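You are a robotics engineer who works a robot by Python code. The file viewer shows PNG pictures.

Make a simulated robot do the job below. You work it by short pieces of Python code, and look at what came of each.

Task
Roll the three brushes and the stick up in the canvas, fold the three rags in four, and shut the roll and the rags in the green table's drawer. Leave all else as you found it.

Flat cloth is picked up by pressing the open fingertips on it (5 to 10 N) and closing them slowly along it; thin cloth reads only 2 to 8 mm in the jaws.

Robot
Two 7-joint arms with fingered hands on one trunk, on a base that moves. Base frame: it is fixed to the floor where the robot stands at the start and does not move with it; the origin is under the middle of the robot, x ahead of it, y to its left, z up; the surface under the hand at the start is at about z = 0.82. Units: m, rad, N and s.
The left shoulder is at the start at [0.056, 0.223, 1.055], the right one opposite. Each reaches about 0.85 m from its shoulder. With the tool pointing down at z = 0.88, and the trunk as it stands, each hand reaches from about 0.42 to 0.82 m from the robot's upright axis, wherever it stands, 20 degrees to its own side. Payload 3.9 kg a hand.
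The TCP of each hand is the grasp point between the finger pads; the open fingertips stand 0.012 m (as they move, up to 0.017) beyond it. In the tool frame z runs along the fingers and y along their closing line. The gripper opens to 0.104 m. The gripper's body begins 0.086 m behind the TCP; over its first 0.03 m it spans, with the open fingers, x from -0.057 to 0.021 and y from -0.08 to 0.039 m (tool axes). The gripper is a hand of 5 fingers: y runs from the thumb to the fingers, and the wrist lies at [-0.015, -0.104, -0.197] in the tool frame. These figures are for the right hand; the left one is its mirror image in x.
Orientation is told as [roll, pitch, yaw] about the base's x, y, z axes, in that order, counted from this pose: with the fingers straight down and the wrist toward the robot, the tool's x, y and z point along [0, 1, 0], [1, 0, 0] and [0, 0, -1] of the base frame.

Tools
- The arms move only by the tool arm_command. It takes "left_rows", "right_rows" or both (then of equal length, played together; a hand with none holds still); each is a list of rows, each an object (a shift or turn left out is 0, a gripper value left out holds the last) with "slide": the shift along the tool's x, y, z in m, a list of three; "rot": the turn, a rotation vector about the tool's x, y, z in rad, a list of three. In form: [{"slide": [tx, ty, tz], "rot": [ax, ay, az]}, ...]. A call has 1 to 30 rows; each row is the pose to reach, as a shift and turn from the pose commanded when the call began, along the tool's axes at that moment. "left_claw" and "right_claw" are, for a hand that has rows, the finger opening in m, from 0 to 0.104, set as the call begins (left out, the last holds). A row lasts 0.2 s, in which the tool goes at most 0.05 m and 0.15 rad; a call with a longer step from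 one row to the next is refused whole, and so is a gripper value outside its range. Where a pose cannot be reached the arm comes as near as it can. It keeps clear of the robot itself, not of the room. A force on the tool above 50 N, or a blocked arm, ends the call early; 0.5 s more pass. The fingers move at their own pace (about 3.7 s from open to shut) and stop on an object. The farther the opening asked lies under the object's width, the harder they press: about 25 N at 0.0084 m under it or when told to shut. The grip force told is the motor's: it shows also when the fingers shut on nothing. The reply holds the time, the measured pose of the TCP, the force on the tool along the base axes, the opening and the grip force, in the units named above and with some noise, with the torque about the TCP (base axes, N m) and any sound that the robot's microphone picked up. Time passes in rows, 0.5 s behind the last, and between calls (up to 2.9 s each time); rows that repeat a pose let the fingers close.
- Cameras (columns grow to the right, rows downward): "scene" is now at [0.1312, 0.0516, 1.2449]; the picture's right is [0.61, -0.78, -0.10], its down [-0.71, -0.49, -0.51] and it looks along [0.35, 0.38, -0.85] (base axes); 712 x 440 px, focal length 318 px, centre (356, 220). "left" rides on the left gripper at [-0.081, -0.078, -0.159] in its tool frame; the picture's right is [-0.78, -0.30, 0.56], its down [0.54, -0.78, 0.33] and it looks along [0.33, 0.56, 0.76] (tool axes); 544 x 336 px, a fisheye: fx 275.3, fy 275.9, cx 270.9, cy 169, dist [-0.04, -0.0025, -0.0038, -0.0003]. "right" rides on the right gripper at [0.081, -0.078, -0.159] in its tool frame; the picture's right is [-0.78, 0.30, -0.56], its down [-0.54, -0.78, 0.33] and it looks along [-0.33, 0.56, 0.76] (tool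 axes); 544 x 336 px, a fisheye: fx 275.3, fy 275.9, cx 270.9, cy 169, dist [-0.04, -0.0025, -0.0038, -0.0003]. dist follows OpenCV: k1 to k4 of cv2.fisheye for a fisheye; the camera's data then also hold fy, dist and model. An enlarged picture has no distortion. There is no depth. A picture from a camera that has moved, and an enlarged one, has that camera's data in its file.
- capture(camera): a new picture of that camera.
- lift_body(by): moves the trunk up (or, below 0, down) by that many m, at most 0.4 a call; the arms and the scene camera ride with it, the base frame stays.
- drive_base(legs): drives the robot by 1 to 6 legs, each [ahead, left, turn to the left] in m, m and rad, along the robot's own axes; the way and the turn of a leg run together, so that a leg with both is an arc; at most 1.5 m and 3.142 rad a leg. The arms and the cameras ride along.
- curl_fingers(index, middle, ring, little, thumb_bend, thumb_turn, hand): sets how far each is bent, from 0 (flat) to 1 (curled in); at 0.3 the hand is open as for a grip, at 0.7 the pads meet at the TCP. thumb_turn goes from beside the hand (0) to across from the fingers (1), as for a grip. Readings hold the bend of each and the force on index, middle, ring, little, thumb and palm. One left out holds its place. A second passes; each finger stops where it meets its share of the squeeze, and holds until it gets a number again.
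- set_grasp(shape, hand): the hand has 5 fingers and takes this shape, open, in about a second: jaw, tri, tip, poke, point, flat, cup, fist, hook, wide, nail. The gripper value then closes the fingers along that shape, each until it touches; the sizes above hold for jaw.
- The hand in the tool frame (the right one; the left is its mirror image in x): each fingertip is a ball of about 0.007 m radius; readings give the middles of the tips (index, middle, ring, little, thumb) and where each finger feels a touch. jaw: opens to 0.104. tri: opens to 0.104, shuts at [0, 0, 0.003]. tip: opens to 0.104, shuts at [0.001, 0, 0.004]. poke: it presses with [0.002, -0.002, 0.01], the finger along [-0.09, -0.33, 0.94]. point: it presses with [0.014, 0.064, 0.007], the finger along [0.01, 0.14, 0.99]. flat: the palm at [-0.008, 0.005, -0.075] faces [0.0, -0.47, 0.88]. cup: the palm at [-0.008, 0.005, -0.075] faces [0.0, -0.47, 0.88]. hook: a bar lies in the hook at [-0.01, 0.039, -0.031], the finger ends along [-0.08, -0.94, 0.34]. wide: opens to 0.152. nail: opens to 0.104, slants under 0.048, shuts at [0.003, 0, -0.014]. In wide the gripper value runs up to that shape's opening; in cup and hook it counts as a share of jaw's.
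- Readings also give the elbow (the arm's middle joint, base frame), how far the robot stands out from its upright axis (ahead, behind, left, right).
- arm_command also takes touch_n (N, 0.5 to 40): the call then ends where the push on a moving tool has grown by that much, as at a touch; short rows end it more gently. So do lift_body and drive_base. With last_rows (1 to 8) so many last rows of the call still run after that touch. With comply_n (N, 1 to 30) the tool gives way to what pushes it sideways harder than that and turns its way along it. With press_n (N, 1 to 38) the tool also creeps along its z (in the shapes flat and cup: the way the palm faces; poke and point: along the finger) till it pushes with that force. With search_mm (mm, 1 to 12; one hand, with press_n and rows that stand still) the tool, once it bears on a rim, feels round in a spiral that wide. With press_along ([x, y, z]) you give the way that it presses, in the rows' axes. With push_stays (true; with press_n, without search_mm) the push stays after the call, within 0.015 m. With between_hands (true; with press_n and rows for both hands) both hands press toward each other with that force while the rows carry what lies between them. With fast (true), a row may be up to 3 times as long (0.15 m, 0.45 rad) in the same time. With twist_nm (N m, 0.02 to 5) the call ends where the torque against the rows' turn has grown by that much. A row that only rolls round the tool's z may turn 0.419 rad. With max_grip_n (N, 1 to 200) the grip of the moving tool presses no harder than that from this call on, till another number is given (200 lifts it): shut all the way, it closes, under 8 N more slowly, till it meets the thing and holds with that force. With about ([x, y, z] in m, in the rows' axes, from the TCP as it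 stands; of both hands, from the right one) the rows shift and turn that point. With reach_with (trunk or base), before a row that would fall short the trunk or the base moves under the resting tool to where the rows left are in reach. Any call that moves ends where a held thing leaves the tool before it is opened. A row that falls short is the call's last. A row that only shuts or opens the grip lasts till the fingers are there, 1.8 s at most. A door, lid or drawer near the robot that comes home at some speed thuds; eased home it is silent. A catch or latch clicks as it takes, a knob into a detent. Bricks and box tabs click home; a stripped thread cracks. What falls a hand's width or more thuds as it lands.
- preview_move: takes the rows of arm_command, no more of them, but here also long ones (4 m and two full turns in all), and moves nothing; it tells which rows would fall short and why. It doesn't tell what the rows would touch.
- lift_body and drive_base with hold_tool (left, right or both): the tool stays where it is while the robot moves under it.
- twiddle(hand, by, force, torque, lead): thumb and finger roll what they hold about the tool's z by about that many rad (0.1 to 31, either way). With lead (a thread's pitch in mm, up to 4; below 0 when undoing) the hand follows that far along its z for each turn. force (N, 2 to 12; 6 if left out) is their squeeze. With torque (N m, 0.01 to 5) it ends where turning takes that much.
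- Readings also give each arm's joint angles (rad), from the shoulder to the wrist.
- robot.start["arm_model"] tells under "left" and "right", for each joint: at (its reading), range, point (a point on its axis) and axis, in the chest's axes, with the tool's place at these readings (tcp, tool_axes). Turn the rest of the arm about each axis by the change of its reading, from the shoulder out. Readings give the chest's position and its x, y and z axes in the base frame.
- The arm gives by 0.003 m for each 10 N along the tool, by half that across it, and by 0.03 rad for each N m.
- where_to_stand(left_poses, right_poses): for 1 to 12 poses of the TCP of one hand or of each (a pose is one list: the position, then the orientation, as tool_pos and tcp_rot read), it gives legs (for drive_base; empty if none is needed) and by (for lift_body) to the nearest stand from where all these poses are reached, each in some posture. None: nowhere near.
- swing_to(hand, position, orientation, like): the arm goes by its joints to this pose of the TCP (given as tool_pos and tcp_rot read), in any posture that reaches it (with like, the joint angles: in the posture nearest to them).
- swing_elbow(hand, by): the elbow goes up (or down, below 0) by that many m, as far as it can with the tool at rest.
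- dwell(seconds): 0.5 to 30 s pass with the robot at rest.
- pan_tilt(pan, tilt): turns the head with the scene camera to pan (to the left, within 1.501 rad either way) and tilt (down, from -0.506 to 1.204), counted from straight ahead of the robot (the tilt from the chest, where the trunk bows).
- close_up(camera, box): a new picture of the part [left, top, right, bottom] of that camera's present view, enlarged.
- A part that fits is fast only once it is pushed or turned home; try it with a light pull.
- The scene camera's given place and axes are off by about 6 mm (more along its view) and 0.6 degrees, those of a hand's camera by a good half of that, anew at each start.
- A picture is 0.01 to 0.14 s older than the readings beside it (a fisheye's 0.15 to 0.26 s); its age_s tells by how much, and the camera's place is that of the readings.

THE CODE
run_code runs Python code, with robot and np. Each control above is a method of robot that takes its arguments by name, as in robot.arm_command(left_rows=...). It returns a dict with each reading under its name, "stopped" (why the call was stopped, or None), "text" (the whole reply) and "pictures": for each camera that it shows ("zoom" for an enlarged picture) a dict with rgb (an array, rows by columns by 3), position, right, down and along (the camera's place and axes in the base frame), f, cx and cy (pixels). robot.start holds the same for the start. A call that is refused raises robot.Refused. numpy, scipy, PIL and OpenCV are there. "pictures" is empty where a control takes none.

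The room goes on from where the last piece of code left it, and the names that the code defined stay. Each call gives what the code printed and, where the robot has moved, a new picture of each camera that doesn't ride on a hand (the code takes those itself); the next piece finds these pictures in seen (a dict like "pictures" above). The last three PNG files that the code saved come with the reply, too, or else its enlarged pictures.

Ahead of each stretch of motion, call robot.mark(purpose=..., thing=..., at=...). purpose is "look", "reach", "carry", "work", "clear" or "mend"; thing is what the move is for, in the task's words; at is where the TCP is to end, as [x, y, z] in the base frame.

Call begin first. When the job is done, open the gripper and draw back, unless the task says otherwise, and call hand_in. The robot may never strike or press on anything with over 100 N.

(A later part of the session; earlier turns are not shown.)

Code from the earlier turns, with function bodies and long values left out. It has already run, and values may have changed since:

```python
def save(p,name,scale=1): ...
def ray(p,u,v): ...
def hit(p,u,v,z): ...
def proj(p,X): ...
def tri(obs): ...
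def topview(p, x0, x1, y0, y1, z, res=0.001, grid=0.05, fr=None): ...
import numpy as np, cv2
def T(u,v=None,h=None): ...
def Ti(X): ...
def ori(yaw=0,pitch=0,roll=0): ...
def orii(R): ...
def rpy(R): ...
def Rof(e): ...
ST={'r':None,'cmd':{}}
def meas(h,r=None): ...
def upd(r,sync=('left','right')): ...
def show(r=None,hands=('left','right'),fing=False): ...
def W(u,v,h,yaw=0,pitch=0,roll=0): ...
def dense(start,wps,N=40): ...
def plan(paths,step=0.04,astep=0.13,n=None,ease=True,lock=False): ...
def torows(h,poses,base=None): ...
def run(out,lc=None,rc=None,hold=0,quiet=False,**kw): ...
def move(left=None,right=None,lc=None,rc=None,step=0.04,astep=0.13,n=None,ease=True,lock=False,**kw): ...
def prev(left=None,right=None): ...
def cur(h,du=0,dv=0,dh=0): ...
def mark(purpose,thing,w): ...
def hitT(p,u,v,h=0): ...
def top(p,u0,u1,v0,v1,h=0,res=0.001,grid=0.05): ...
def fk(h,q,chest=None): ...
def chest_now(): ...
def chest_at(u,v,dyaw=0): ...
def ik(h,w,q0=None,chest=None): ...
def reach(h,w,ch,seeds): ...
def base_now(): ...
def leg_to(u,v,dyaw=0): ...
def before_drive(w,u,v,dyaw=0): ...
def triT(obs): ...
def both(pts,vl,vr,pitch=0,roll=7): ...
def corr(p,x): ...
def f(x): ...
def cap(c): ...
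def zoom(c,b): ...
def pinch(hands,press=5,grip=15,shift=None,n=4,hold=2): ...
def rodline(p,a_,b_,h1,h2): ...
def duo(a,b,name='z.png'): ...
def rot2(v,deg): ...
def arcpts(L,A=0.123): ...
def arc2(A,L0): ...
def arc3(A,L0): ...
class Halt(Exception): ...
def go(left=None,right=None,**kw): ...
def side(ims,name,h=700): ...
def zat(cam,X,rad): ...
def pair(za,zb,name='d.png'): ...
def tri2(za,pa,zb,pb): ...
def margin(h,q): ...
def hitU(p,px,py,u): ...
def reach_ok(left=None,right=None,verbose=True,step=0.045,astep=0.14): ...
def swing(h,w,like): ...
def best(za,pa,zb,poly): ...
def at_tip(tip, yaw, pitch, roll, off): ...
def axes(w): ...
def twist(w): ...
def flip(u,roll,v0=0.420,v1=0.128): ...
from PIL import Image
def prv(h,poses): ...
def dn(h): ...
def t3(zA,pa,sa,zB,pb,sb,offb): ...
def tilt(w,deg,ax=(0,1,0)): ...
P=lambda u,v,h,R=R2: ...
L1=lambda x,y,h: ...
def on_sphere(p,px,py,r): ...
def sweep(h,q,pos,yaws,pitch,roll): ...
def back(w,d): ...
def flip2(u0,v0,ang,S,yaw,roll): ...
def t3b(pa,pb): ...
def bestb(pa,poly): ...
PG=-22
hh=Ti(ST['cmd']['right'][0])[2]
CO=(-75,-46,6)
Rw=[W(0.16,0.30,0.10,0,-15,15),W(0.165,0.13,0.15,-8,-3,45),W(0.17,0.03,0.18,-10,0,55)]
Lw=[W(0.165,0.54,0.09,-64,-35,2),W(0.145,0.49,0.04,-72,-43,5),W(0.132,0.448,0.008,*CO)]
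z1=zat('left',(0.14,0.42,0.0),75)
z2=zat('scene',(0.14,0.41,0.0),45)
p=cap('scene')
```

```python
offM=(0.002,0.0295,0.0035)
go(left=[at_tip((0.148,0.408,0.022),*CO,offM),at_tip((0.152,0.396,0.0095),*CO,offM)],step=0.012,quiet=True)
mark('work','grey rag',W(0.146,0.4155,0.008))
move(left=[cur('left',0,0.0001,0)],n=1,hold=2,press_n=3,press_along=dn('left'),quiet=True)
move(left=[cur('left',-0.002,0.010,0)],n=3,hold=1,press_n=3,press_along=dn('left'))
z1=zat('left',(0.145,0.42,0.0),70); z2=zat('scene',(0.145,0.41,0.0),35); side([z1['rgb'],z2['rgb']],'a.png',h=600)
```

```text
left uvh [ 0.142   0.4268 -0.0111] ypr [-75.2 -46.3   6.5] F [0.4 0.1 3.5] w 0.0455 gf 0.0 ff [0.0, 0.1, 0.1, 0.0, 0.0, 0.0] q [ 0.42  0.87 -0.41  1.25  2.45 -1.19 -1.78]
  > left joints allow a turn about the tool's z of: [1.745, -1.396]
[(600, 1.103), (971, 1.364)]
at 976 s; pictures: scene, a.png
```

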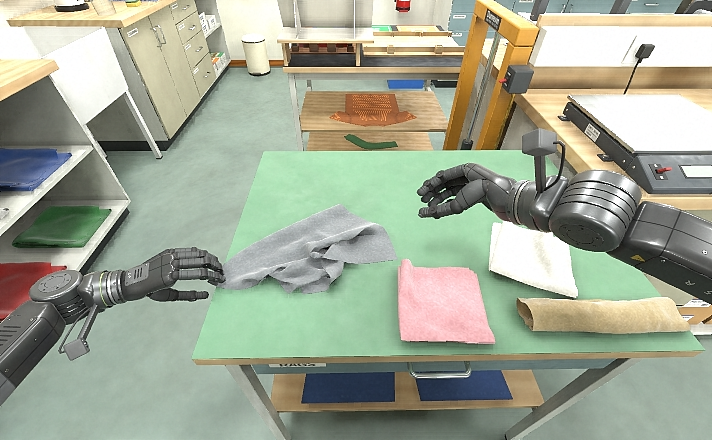

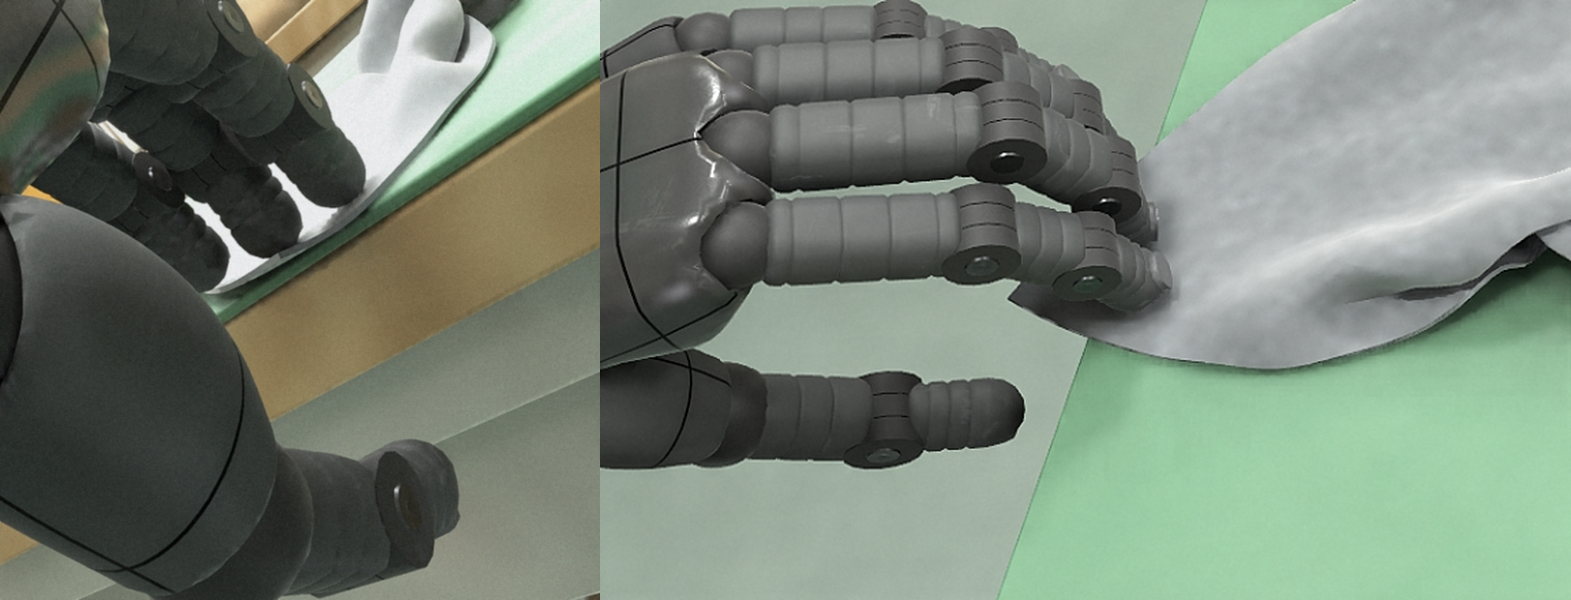

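```python
move(left=[W(0.144,0.420,0.001,*CO)],n=1,quiet=True)
move(left=[W(0.146,0.4145,0.0088,*CO)],n=2,lc=0.0,hold=9,max_grip_n=15)
mark('work','grey rag',W(0.24,0.30,0.49))
go(left=[W(0.146,0.4135,0.019,*CO),W(0.150,0.402,0.05,-70,-44,7)],step=0.012)
z1=zat('left',(0.15,0.40,0.045),60); z2=zat('scene',(0.15,0.40,0.04),35); side([z1['rgb'],z2['rgb']],'a.png',h=600)
```

```text
left uvh [0.1462 0.4139 0.0099] ypr [-75.1 -46.1   5.7] F [-0.4  1.1  0.9] w 0.0 gf 5.2 ff [0.0, 0.1, 0.0, 0.0, 0.8, 0.1] q [ 0.44  0.88 -0.42  1.32  2.43 -1.16 -1.71]
  > left_touch: [-, -, -, -, [-0.0023, -0.0051, 0.0096]]
  > left joints allow a turn about the tool's z of: [1.745, -1.222]
left uvh [0.15   0.402  0.0491] ypr [-70.1 -43.9   7.1] F [0.6 1.  0.4] w 0.0 gf 10.9 ff [0.1, 0.1, 0.0, 0.0, 0.1, 0.1] q [ 0.4   0.98 -0.4   1.55  2.41 -0.92 -1.57]
  > left joints allow a turn about the tool's z of: [2.094, -0.873]
[(600, 1.103), (971, 1.364)]
at 981 s; pictures: scene, a.png
```

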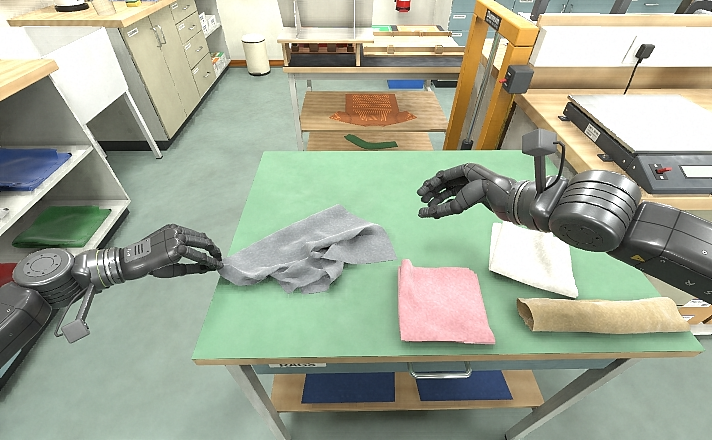

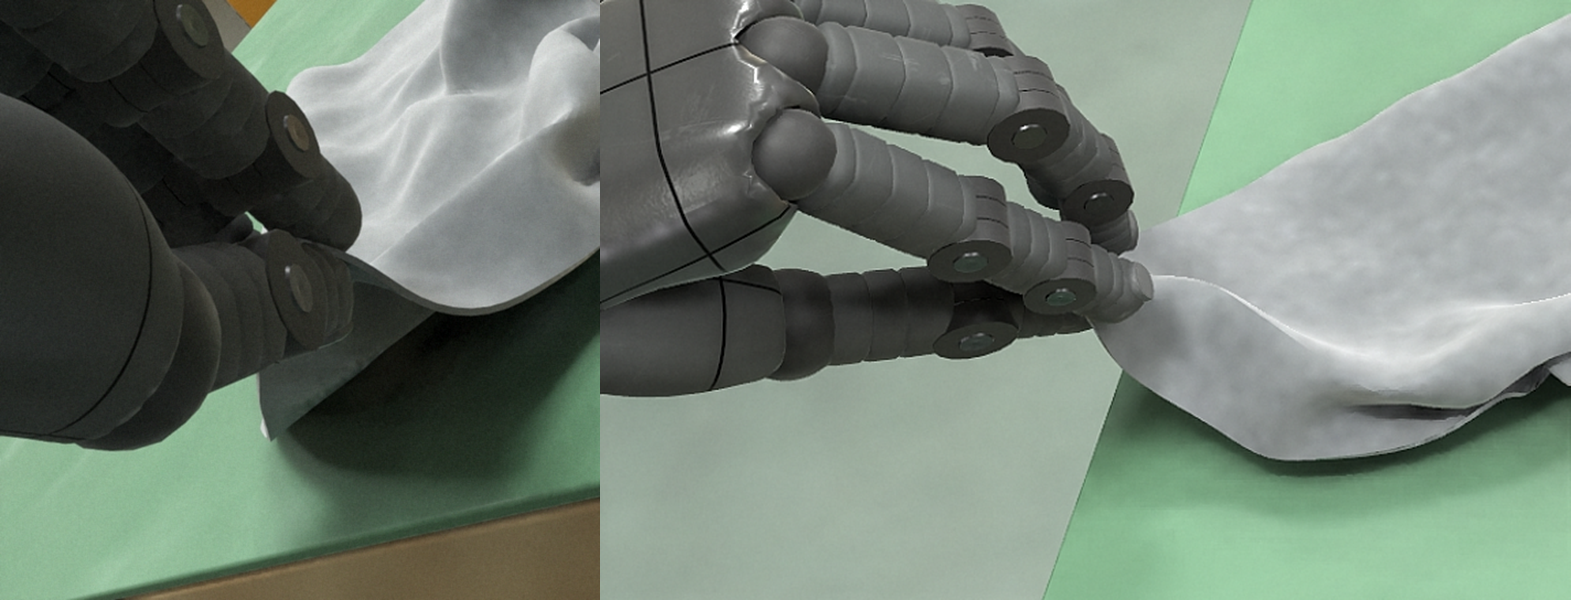

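```python
go(left=[W(0.17,0.36,0.16,-48,-42,9),W(0.21,0.31,0.33,-18,-42,12),W(0.245,0.30,0.51,10,-42,12)],step=0.03,hold=5)
p=cap('scene'); pr_=cap('right'); pl_=cap('left')
za2=zoom('scene',[180,60,370,240]); zb2=zoom('right',[10,60,200,240]); pair(za2,zb2); save(pl_,'b.png',1.3)
```

```text
left uvh [0.2445 0.3003 0.5103] ypr [ 10.  -42.2  11.8] F [0.3 0.9 0. ] w 0.0 gf 14.6 ff [0.0, 0.0, 0.1, 0.1, 0.0, 0.1] q [ 1.81  0.3  -0.85  1.6   0.21 -1.87  0.68]
  > left joints allow a turn about the tool's z of: [2.269, -0.349]
offset 712
at 989 s; pictures: scene, d.png, b.png
```

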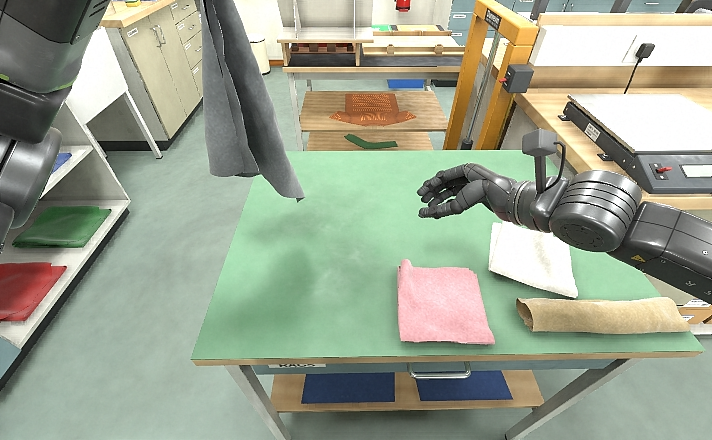

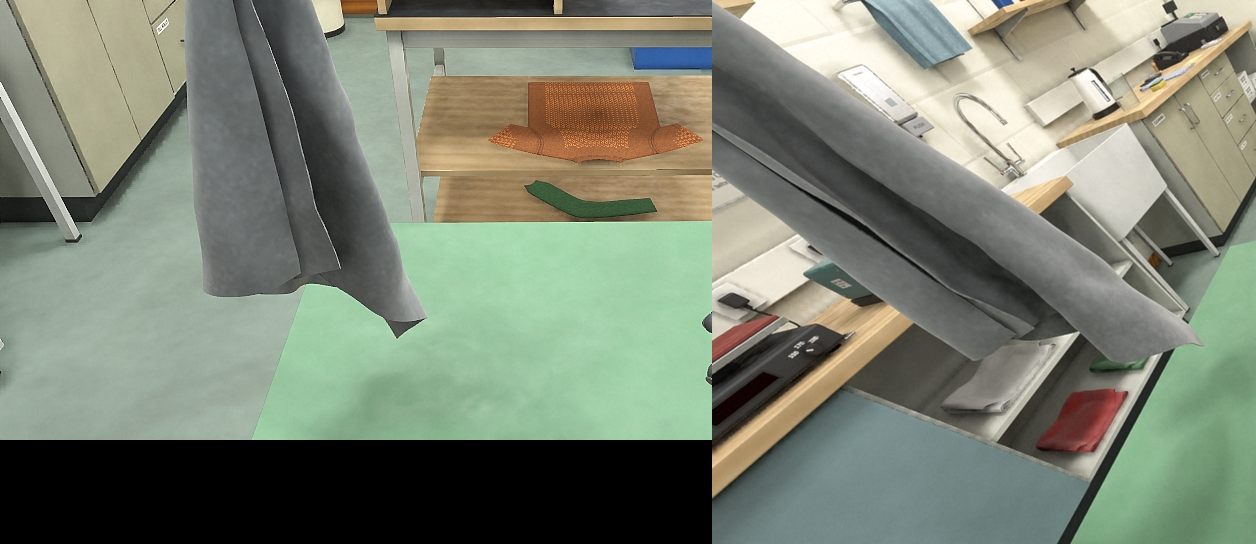

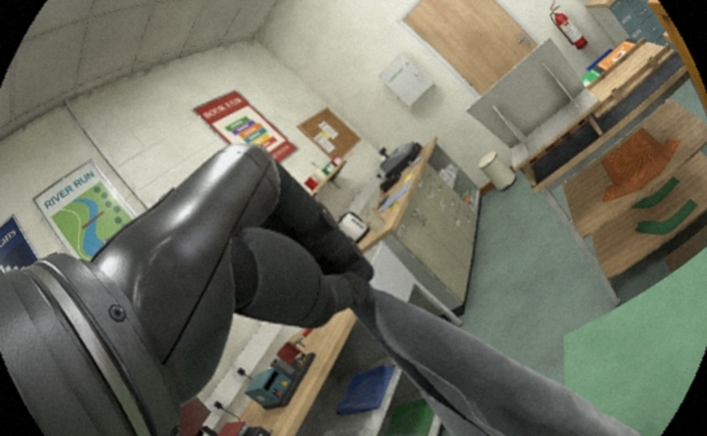

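```python
za2=zoom('scene',[215,135,290,195]); zb2=zat('right',(0.205,0.30,0.22),30); pair(za2,zb2)
zl=zat('left',(0.24,0.30,0.45),70); z4=zoom('scene',[190,0,300,110]); side([zl['rgb'],z4['rgb']],'a.png',h=600)
```

```text
offset 712
[(600, 1.103), (971, 1.364)]
at 992 s; pictures: d.png, a.png
```

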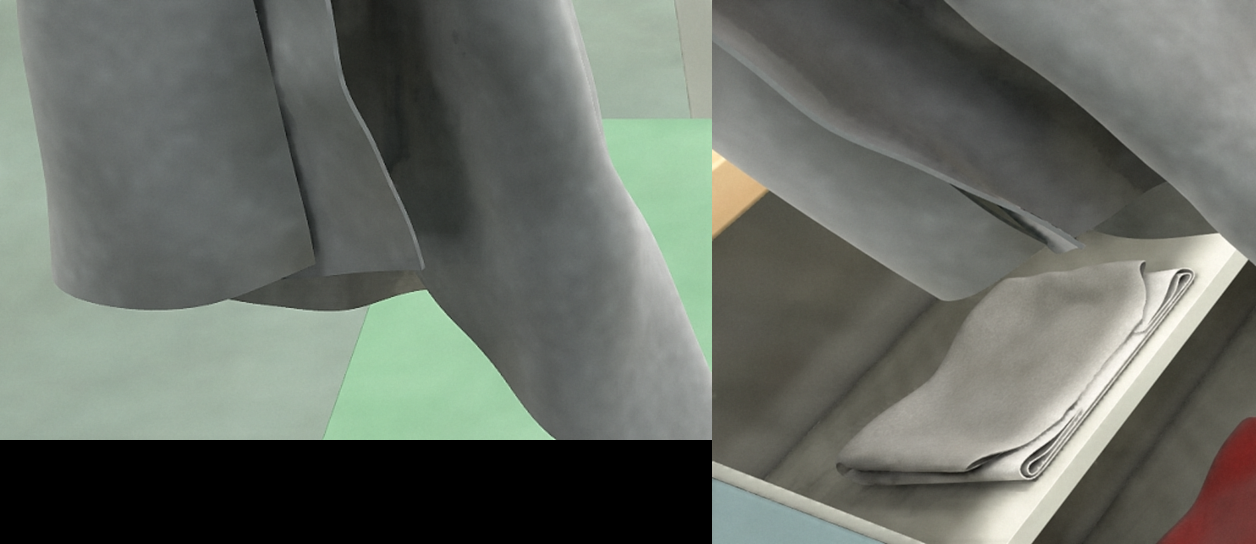

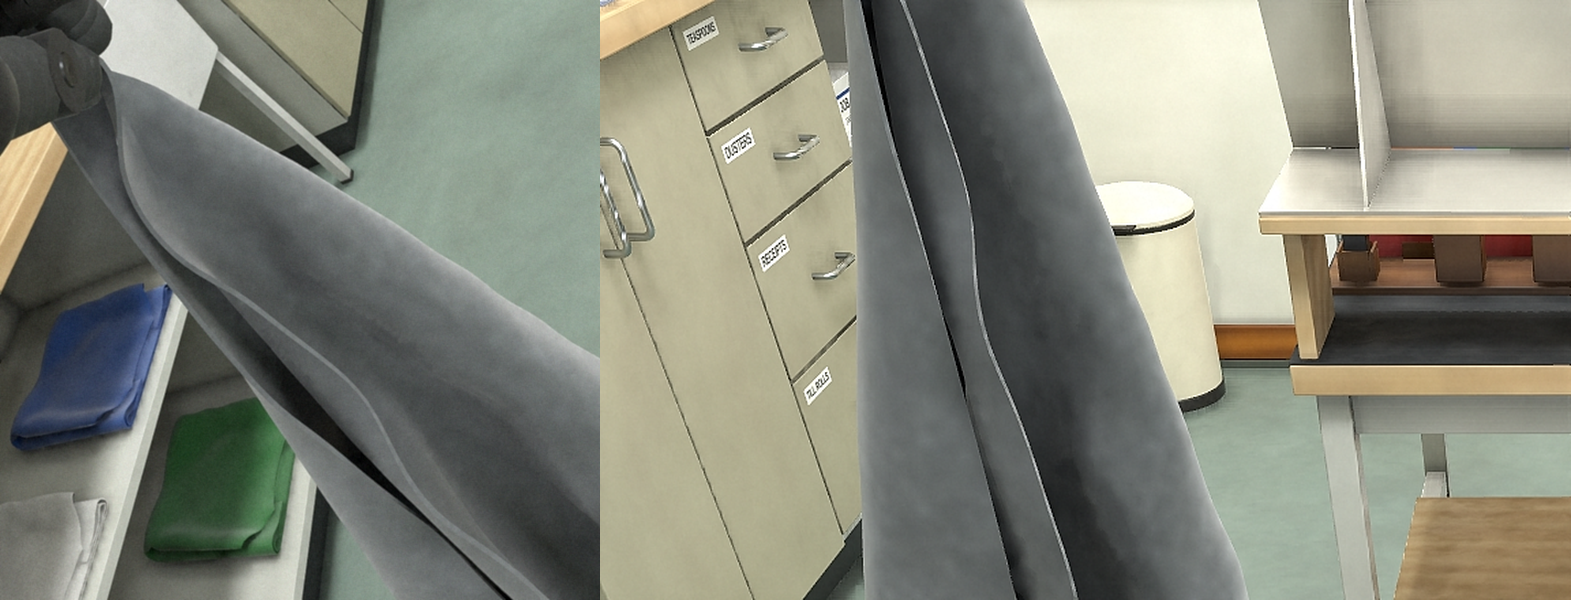

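```python
print('D',tri2(za2,(424,269),zb2,(1084,247)))
for pb in [(1049,248),(1060,252)]: print('B',tri2(za2,(315,263),zb2,pb))
hemD=[(1084,247),(1040,218),(990,194),(940,175),(880,155),(830,128),(780,88),(714,40)]
for pa in [(410,220),(385,165),(350,100),(337,45)]: print('hemD',pa,best(za2,pa,zb2,hemD)[0])
hemB=[(1049,248),(1000,220),(955,188),(900,165)]
for pa in [(305,210),(290,140)]: print('hemB',pa,best(za2,pa,zb2,hemB)[0])
print('left fold',tri2(za2,(57,288),zb2,(945,300)))
rid=[(1255,262),(1200,215),(1140,160),(1070,95),(1010,55),(950,2)]
for pa in [(430,290),(465,200),(450,100)]: print('right ridge',pa,best(za2,pa,zb2,rid)[0])
```

```text
D (array([0.2111, 0.2927, 0.2146]), [0.0016, 0.0016])
B (array([0.2167, 0.3186, 0.2115]), [0.001, 0.001])
B (array([0.218 , 0.3192, 0.2095]), [0.0001, 0.0001])
hemD (410, 220) (array([0.2127, 0.2939, 0.2245]), [0.0001, 0.0001])
hemD (385, 165) (array([0.2117, 0.2962, 0.2393]), [0.0, 0.0])
hemD (350, 100) (array([0.208 , 0.299 , 0.2574]), [0.0, 0.0])
hemD (337, 45) (array([0.2083, 0.299 , 0.2701]), [0.0001, 0.0001])
hemB (305, 210) (array([0.2166, 0.3177, 0.2245]), [0.0, 0.0])
hemB (290, 140) (array([0.2161, 0.3167, 0.2426]), [0.0001, 0.0001])
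left fold (array([0.2136, 0.377 , 0.2037]), [0.0015, 0.0015])
right ridge (430, 290) (array([0.2382, 0.3015, 0.1874]), [0.0001, 0.0001])
right ridge (465, 200) (array([0.2346, 0.2876, 0.2151]), [0.0001, 0.0001])
right ridge (450, 100) (array([0.238 , 0.2872, 0.2395]), [0.0001, 0.0001])
at 992 s; pictures: none, as the robot has not moved
```

```python
YR=(-27,0,62)
g=W(0.209,0.3055,0.229,*YR); pre=W(0.203,0.268,0.234,*YR)
mark('reach','grey rag',g)
go(right=[W(0.185,0.18,0.225,-22,0,60),pre],rc=0.026,step=0.03,hold=2)
za2=zoom('scene',[215,125,305,195]); zb2=zat('right',(0.21,0.30,0.225),60); pair(za2,zb2)
```

```text
right uvh [0.2041 0.2681 0.2332] ypr [-26.9  -0.1  61.8] F [-0.4 -1.  -0.5] w 0.0255 gf 0.1 ff [0.0, 0.0, 0.1, 0.0, 0.0, 0.1] q [ 1.34  0.24 -1.23  1.86 -2.84  1.31 -0.8 ]
  > right joints allow a turn about the tool's z of: [3.665, -0.175]
offset 712
at 995 s; pictures: scene, d.png
```

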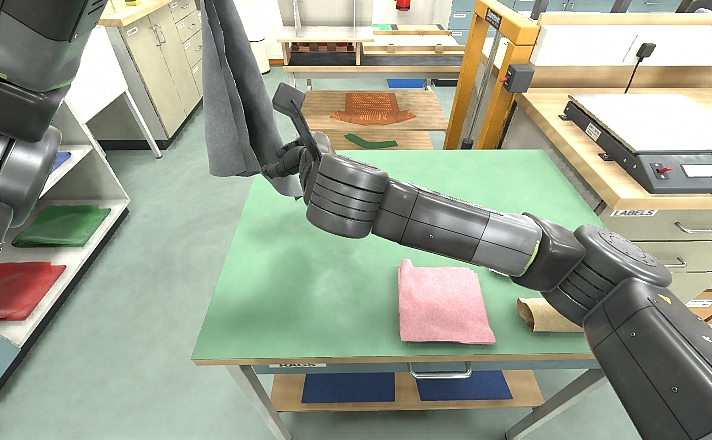

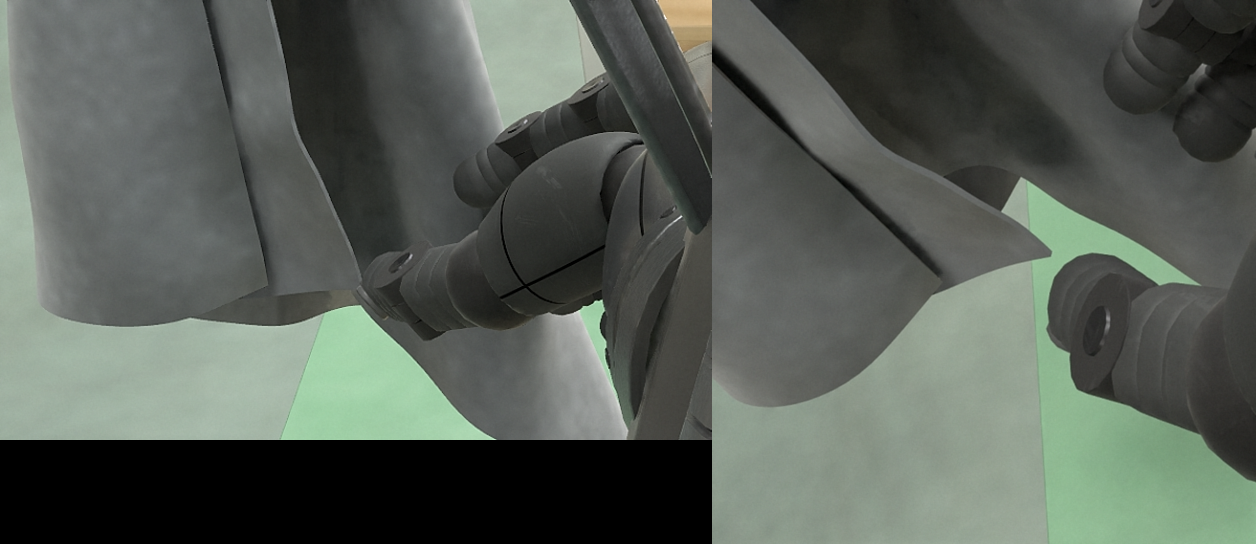

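```python
D=tri2(za2,(362,288),zb2,(1052,253)); print('D',D); print('B',tri2(za2,(267,285),zb2,(942,279)))
print('index',tri2(za2,(478,182),zb2,(1135,82)), 'model', Ti(ST['cmd']['right'][0]+ST['cmd']['right'][1]@np.array([0.006,0.020,0.004])))
print('hem',best(za2,(325,200),zb2,[(1052,253),(1000,215),(950,183),(890,152)])[0])
```

```text
D (array([0.2144, 0.2962, 0.2108]), [0.0003, 0.0003])
B (array([0.2199, 0.3231, 0.2083]), [0.0007, 0.0007])
index (array([0.226 , 0.2643, 0.2356]), [0.0004, 0.0004]) model [0.2248 0.2647 0.2366]
hem (array([0.2139, 0.2999, 0.2378]), [0.0, 0.0])
at 995 s; pictures: none, as the robot has not moved
```

```python
g=W(0.2095,0.3105,0.2255,*YR)
go(right=[W(0.207,0.29,0.229,*YR),g],step=0.012,hold=1)
za2=zoom('scene',[215,130,295,195]); zb2=zat('right',(0.21,0.31,0.225),60); pair(za2,zb2)
```

```text
right uvh [0.2094 0.3107 0.2257] ypr [-27.3   0.2  62.1] F [-0.2 -0.9 -0.3] w 0.0255 gf 0.2 ff [0.0, 0.1, 0.0, 0.1, 0.0, 0.1] q [ 1.44  0.14 -1.37  1.74 -2.83  1.28 -0.66]
  > right joints allow a turn about the tool's z of: [3.84, -0.175]
offset 712
at 998 s; pictures: scene, d.png
```

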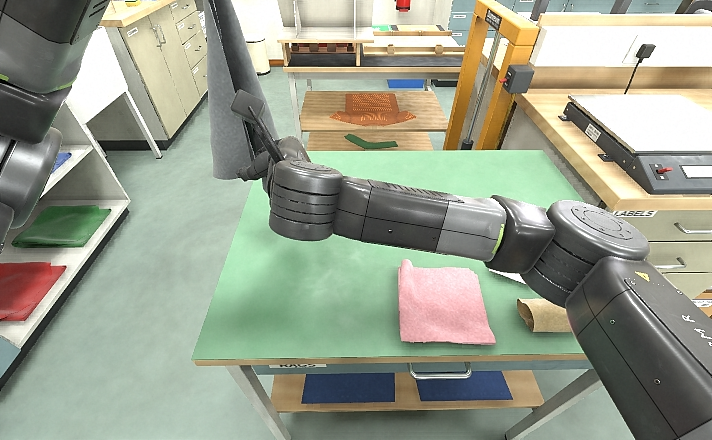

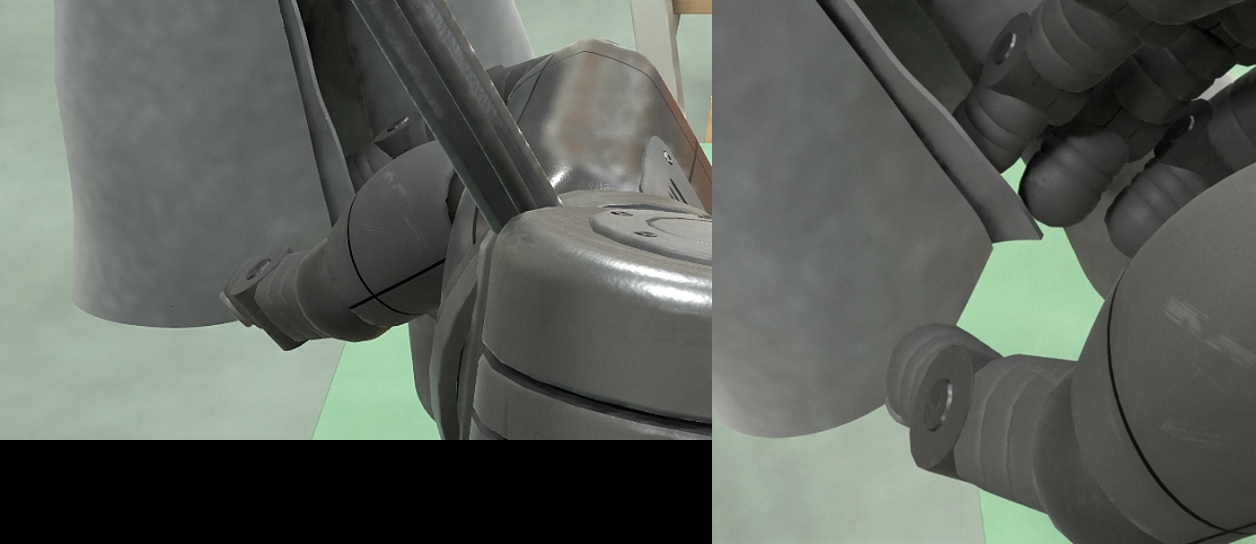

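```python
for pa in [(354,195),(340,150),(315,80)]: print('hemD',best(za2,pa,zb2,[(1044,235),(1010,190),(975,145),(935,95),(890,50),(850,0)])[0])
for pa in [(331,222),(315,150),(298,70)]: print('hemB',best(za2,pa,zb2,[(993,243),(965,200),(925,140),(880,75),(820,2)])[0])
show(hands=['right'],fing=True)
```

```text
hemD (array([0.2379, 0.3101, 0.22  ]), [0.0, 0.0])
hemD (array([0.2525, 0.3159, 0.2238]), [0.0, 0.0])
hemD (array([0.2604, 0.3206, 0.2389]), [0.0, 0.0])
hemB (array([0.2093, 0.307 , 0.2312]), [0.0, 0.0])
hemB (array([0.2367, 0.3165, 0.2336]), [0.0, 0.0])
hemB (array([0.2375, 0.316 , 0.2548]), [0.0, 0.0])
right uvh [0.2094 0.3107 0.2257] ypr [-27.3   0.2  62.1] F [-0.2 -0.9 -0.3] w 0.0255 gf 0.2 ff [0.0, 0.1, 0.0, 0.1, 0.0, 0.1] q [ 1.44  0.14 -1.37  1.74 -2.83  1.28 -0.66]
  tips [[0.2302, 0.3069, 0.2295], [0.2266, 0.3001, 0.2136], [0.2218, 0.2898, 0.2007], [0.2158, 0.2737, 0.1947], [0.1918, 0.3232, 0.224]] bend [0.59, 0.6, 0.6, 0.6, 0.6, 1.0]
  > right joints allow a turn about the tool's z of: [3.84, -0.175]
at 998 s; pictures: none, as the robot has not moved
```

```python
for h in (0.207,0.211,0.215):
    print(h,'D',np.round(hitT(zb2,1044-712,235,h),4),'B',np.round(hitT(zb2,993-712,243,h-0.002),4))
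print([np.round(hitU(za2,354,195,u),4) for u in (0.215,0.225,0.235)],[np.round(hitU(za2,331,222,u),4) for u in (0.215,0.225,0.235)])
```

```text
0.207 D [0.2233 0.3045 0.207 ] B [0.2276 0.3154 0.205 ]
0.211 D [0.2202 0.3034 0.211 ] B [0.2244 0.314  0.209 ]
0.215 D [0.2171 0.3022 0.215 ] B [0.2213 0.3126 0.213 ]
[array([0.215 , 0.3022, 0.2349]), array([0.225 , 0.3056, 0.2284]), array([0.235 , 0.3091, 0.2219])] [array([0.215 , 0.3091, 0.2274]), array([0.225 , 0.3128, 0.2207]), array([0.235 , 0.3164, 0.214 ])]
at 998 s; pictures: none, as the robot has not moved
```

```python
go(right=[W(0.203,0.3075,0.2245,-32,0,62)],rc=0.014,n=3,hold=3)
za2=zoom('scene',[215,130,295,195]); zb2=zat('right',(0.21,0.31,0.222),50); pair(za2,zb2)
show(hands=['right'],fing=True)
```

```text
right uvh [0.2032 0.3069 0.2238] ypr [-31.9   0.   61.7] F [-0.2 -0.5  0.2] w 0.013 gf 0.1 ff [0.1, 0.1, 0.0, 0.0, 0.0, 0.0] q [ 1.52  0.13 -1.46  1.76 -2.82  1.37 -0.52]
  > right joints allow a turn about the tool's z of: [3.84, -0.175]
offset 712
right uvh [0.2032 0.3069 0.2238] ypr [-31.9   0.   61.7] F [-0.2 -0.5  0.2] w 0.013 gf 0.1 ff [0.1, 0.1, 0.0, 0.0, 0.0, 0.0] q [ 1.52  0.13 -1.46  1.76 -2.82  1.37 -0.52]
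  tips [[0.2186, 0.3044, 0.2271], [0.2144, 0.2991, 0.2124], [0.2085, 0.2878, 0.1991], [0.2011, 0.2714, 0.1916], [0.1924, 0.3175, 0.2225]] bend [0.65, 0.64, 0.64, 0.64, 0.66, 1.0]
  > right joints allow a turn about the tool's z of: [3.84, -0.175]
at 1000 s; pictures: scene, d.png
```

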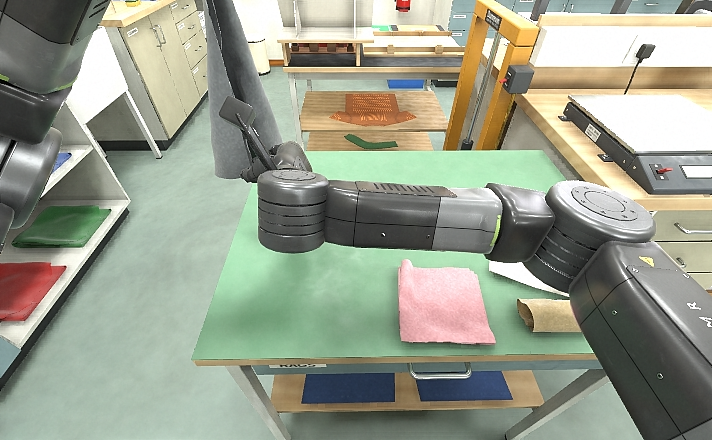

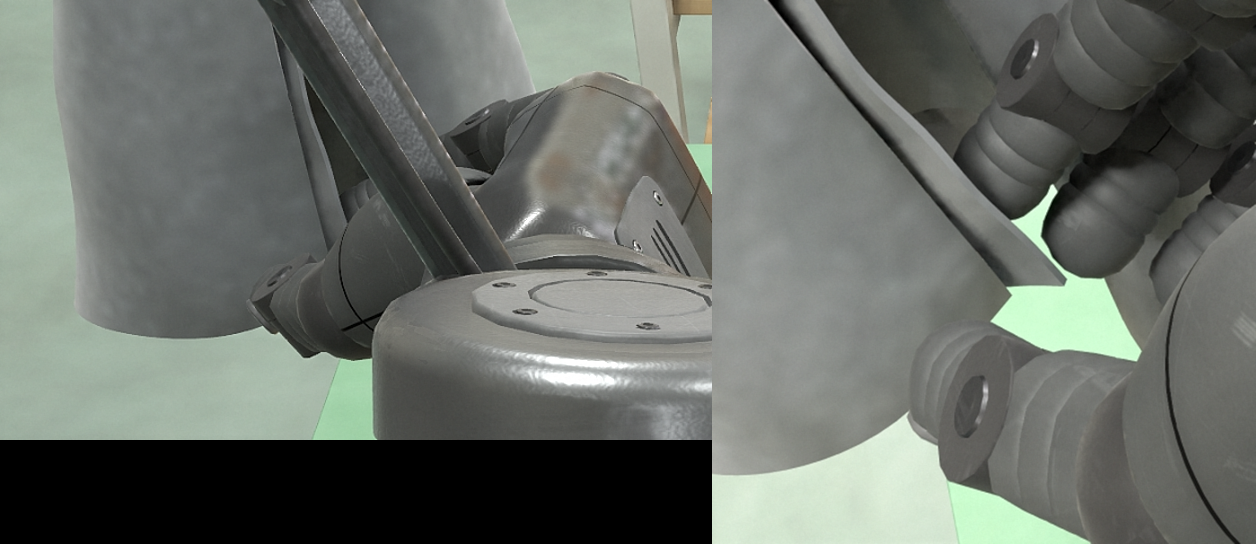

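```python
print('D',np.round(hitT(zb2,1066-712,285,0.211),4),'B',np.round(hitT(zb2,1011-712,293,0.209),4))
for px,h in [((1030,238),0.219),((985,195),0.227),((950,155),0.234)]: print('hemD',np.round(hitT(zb2,px[0]-712,px[1],h),4))
for px,h in [((975,250),0.217),((935,203),0.226)]: print('hemB',np.round(hitT(zb2,px[0]-712,px[1],h),4))
print([np.round(hitU(za2,343,210,u),4) for u in (0.205,0.215)],[np.round(hitU(za2,327,247,u),4) for u in (0.205,0.215)])
```

```text
D [0.2086 0.3027 0.211 ] B [0.2131 0.3116 0.209 ]
hemD [0.2127 0.3039 0.219 ]
hemD [0.2166 0.3064 0.227 ]
hemD [0.2198 0.3079 0.234 ]
hemB [0.2167 0.313  0.217 ]
hemB [0.2203 0.3143 0.226 ]
[array([0.205 , 0.3021, 0.2377]), array([0.215 , 0.3057, 0.2311])] [array([0.205 , 0.308 , 0.2275]), array([0.215 , 0.3117, 0.2206])]
at 1000 s; pictures: none, as the robot has not moved
```

```python
mark('mend','grey rag',W(0.21,0.255,0.228))
go(right=[W(0.216,0.298,0.226,-27,0,62),W(0.219,0.275,0.227,-25,0,62),W(0.208,0.252,0.229,-27,0,62)],step=0.012,hold=3)
za2=zoom('scene',[215,125,305,195]); zb2=zat('right',(0.21,0.30,0.225),60); pair(za2,zb2)
```

```text
right uvh [0.2082 0.2516 0.2298] ypr [-27.    0.   62.1] F [-0.5 -1.  -1. ] w 0.013 gf 0.0 ff [0.0, 0.0, 0.0, 0.1, 0.0, 0.0] q [ 1.57  0.34 -1.5   1.88 -2.75  1.19 -0.55]
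  > right joints allow a turn about the tool's z of: [5.061, -0.175]
offset 712
at 1004 s; pictures: scene, d.png
```

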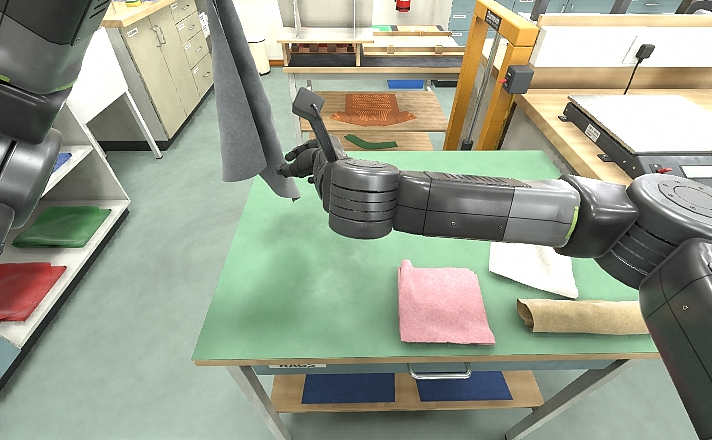

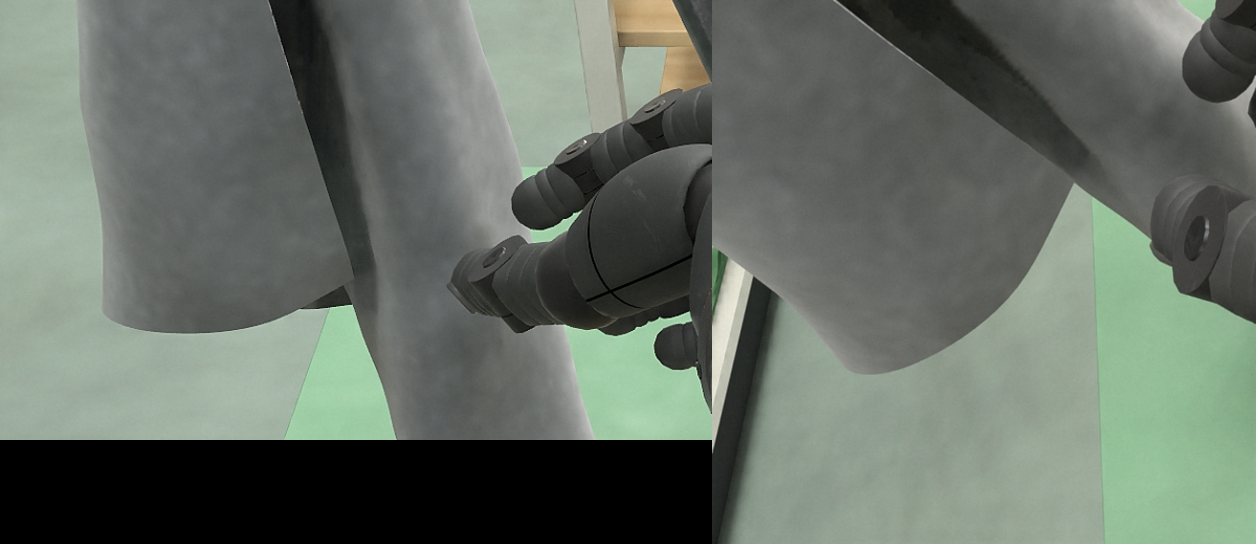

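```python
z5=zoom('scene',[235,95,285,185]); z6=zat('right',(0.225,0.295,0.25),45); 
import cv2
def gam(im,g=0.55): return (255*(im/255.)**g).astype(np.uint8)
side([gam(z5['rgb']),gam(z6['rgb'])],'a.png',h=650)
zl=zat('left',(0.23,0.30,0.36),70); z7=zoom('scene',[195,0,295,110]); side([gam(zl['rgb']),gam(z7['rgb'],0.7)],'b.png',h=600)
print('B',tri2(za2,(354,280),zb2,(1076,184)),'left fold',tri2(za2,(104,313),zb2,(850,368)))
```

```text
[(1052, 1.477), (650, 1.195)]
[(600, 1.103), (971, 1.364)]
B (array([0.2423, 0.3057, 0.195 ]), [0.0018, 0.0018]) left fold (array([0.2116, 0.3619, 0.2038]), [0.0035, 0.0035])
at 1005 s; pictures: a.png, b.png
```

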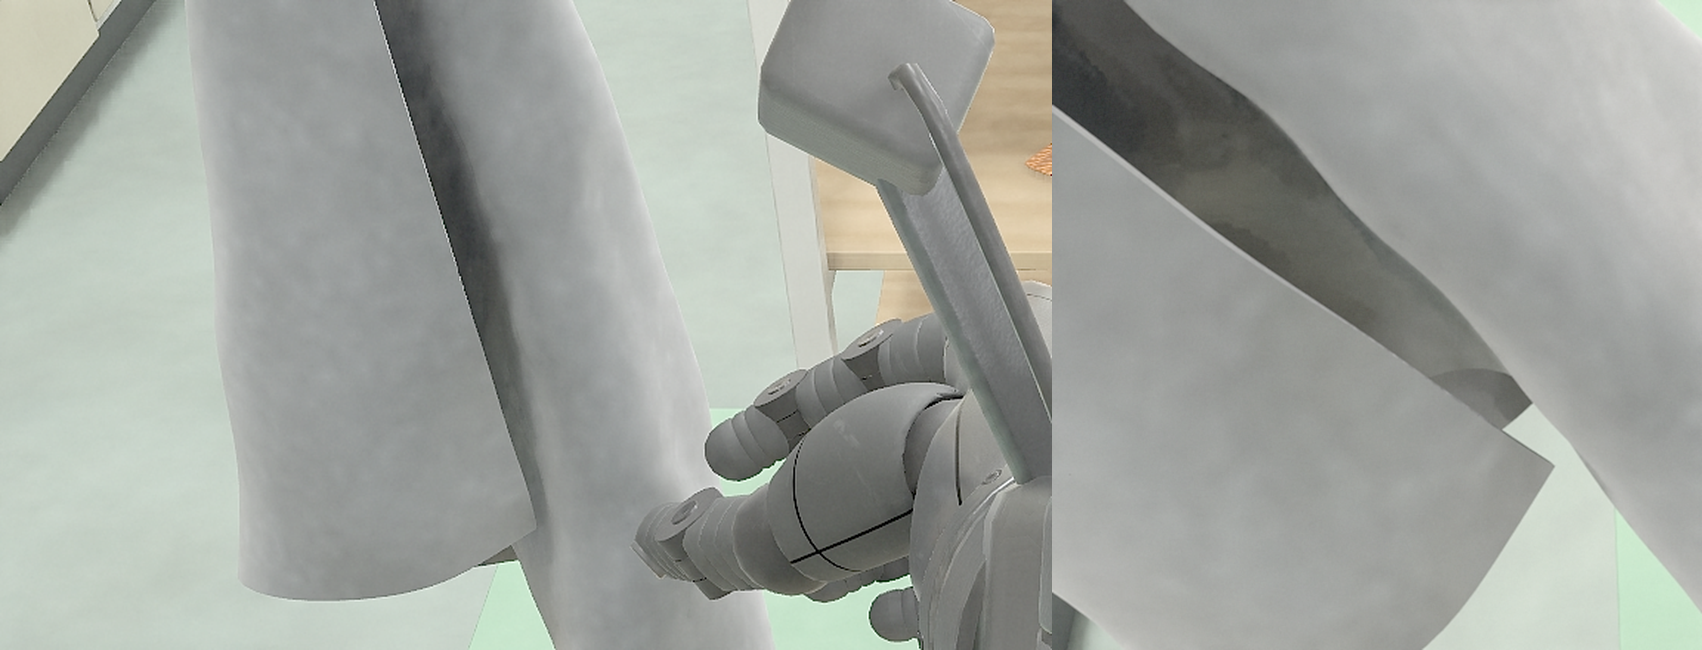

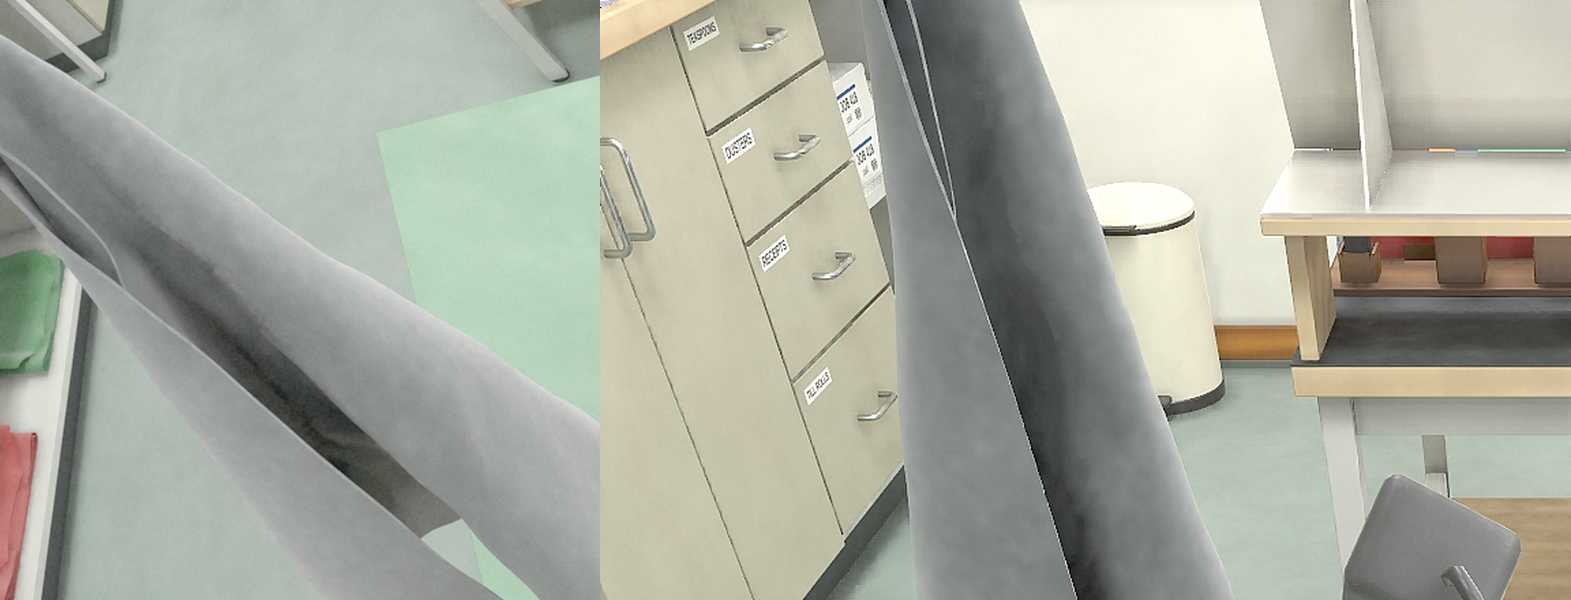

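```python
za2=zoom('scene',[215,125,305,195]); zb2=zat('right',(0.22,0.30,0.225),50); pair(za2,zb2)
print(triT([(z5,537/1.477,527/1.477),(z6,(1554-1052)/1.195,465/1.195)]))
```

```text
offset 712
(array([0.2265, 0.2985, 0.2109]), [0.0007, 0.0007])
at 1005 s; pictures: d.png
```

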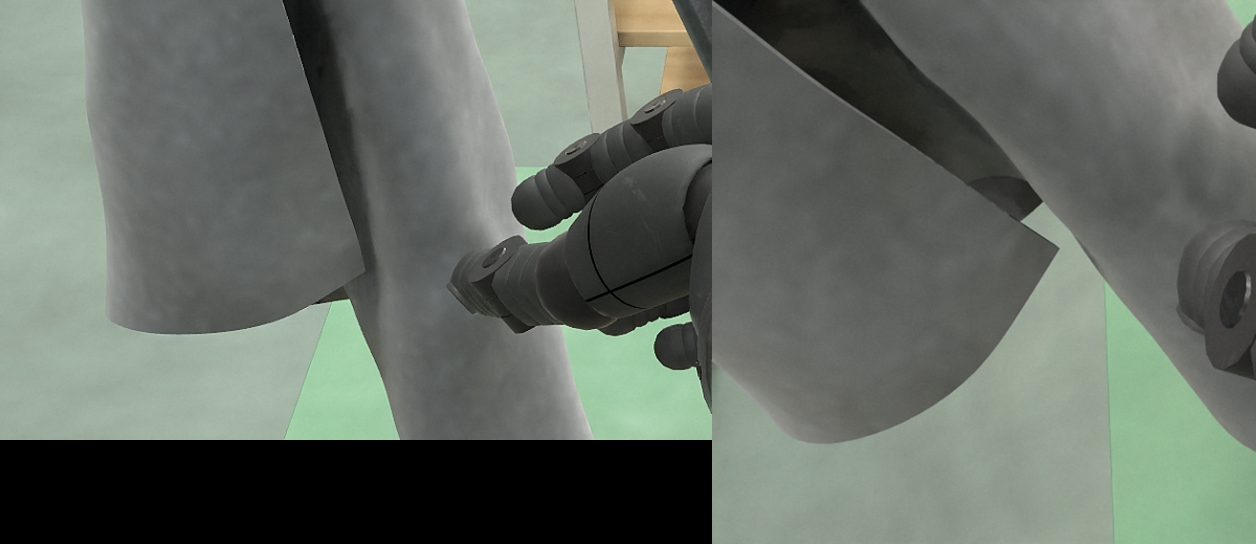

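```python
YR=(-20,0,62); off=(0.0,0.022,0.003)
fin=at_tip((0.236,0.309,0.224),*YR,off)
mark('reach','grey rag',fin)
go(right=[at_tip((0.235,0.272,0.227),*YR,off),at_tip((0.239,0.292,0.225),*YR,off),fin],rc=0.03,step=0.011,hold=2)
za2=zoom('scene',[215,125,305,195]); zb2=zat('right',(0.22,0.31,0.225),60); pair(za2,zb2)
```

```text
right uvh [0.2141 0.3146 0.225 ] ypr [-19.8  -0.   62. ] F [-0.4 -0.9  0. ] w 0.0281 gf 0.0 ff [0.0, 0.0, 0.1, 0.0, 0.0, 0.0] q [ 1.57  0.21 -1.5   1.71 -2.72  1.04 -0.63]
  > right joints allow a turn about the tool's z of: [4.887, -0.175]
offset 712
at 1008 s; pictures: scene, d.png
```

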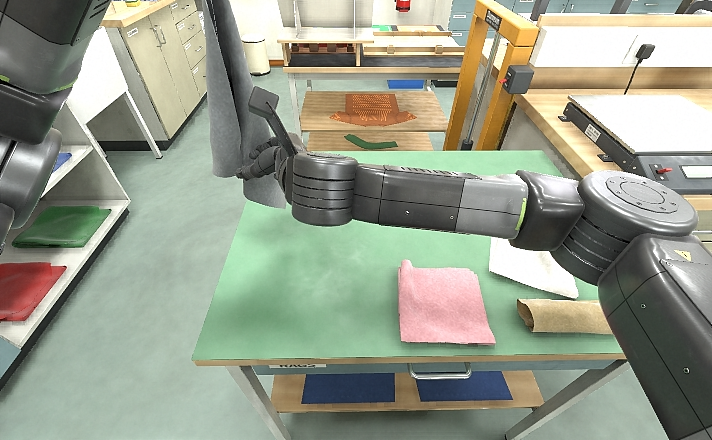

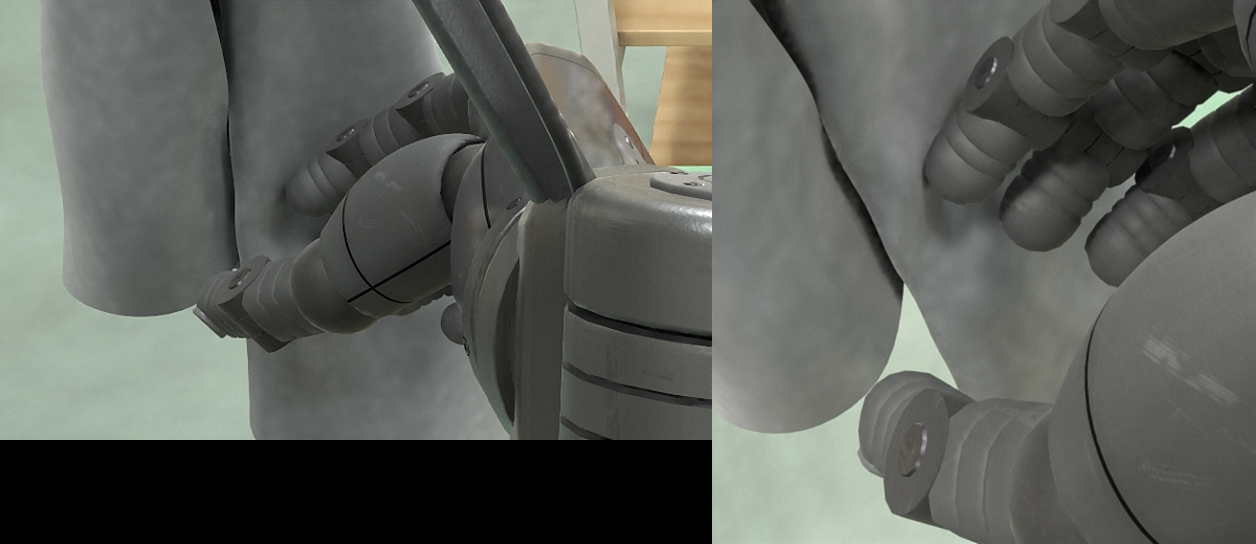

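```python
mark('mend','grey rag',W(0.20,0.22,0.22))
go(right=[at_tip((0.241,0.288,0.225),*YR,off),at_tip((0.243,0.262,0.226),*YR,off),at_tip((0.232,0.232,0.226),*YR,off),at_tip((0.215,0.20,0.22),*YR,off)],step=0.015,hold=4)
za2=zoom('scene',[195,105,325,215]); zb2=zat('right',(0.22,0.31,0.225),60); pair(za2,zb2)
```

```text
right uvh [0.1927 0.2046 0.2211] ypr [-20.3  -0.   62. ] F [-0.5 -0.7 -0.4] w 0.0281 gf 0.1 ff [0.0, 0.0, 0.0, 0.1, 0.1, 0.1] q [ 1.56  0.55 -1.5   2.   -2.7   1.   -0.64]
  > right joints allow a turn about the tool's z of: [6.283, -0.175]
offset 712
at 1013 s; pictures: scene, d.png
```

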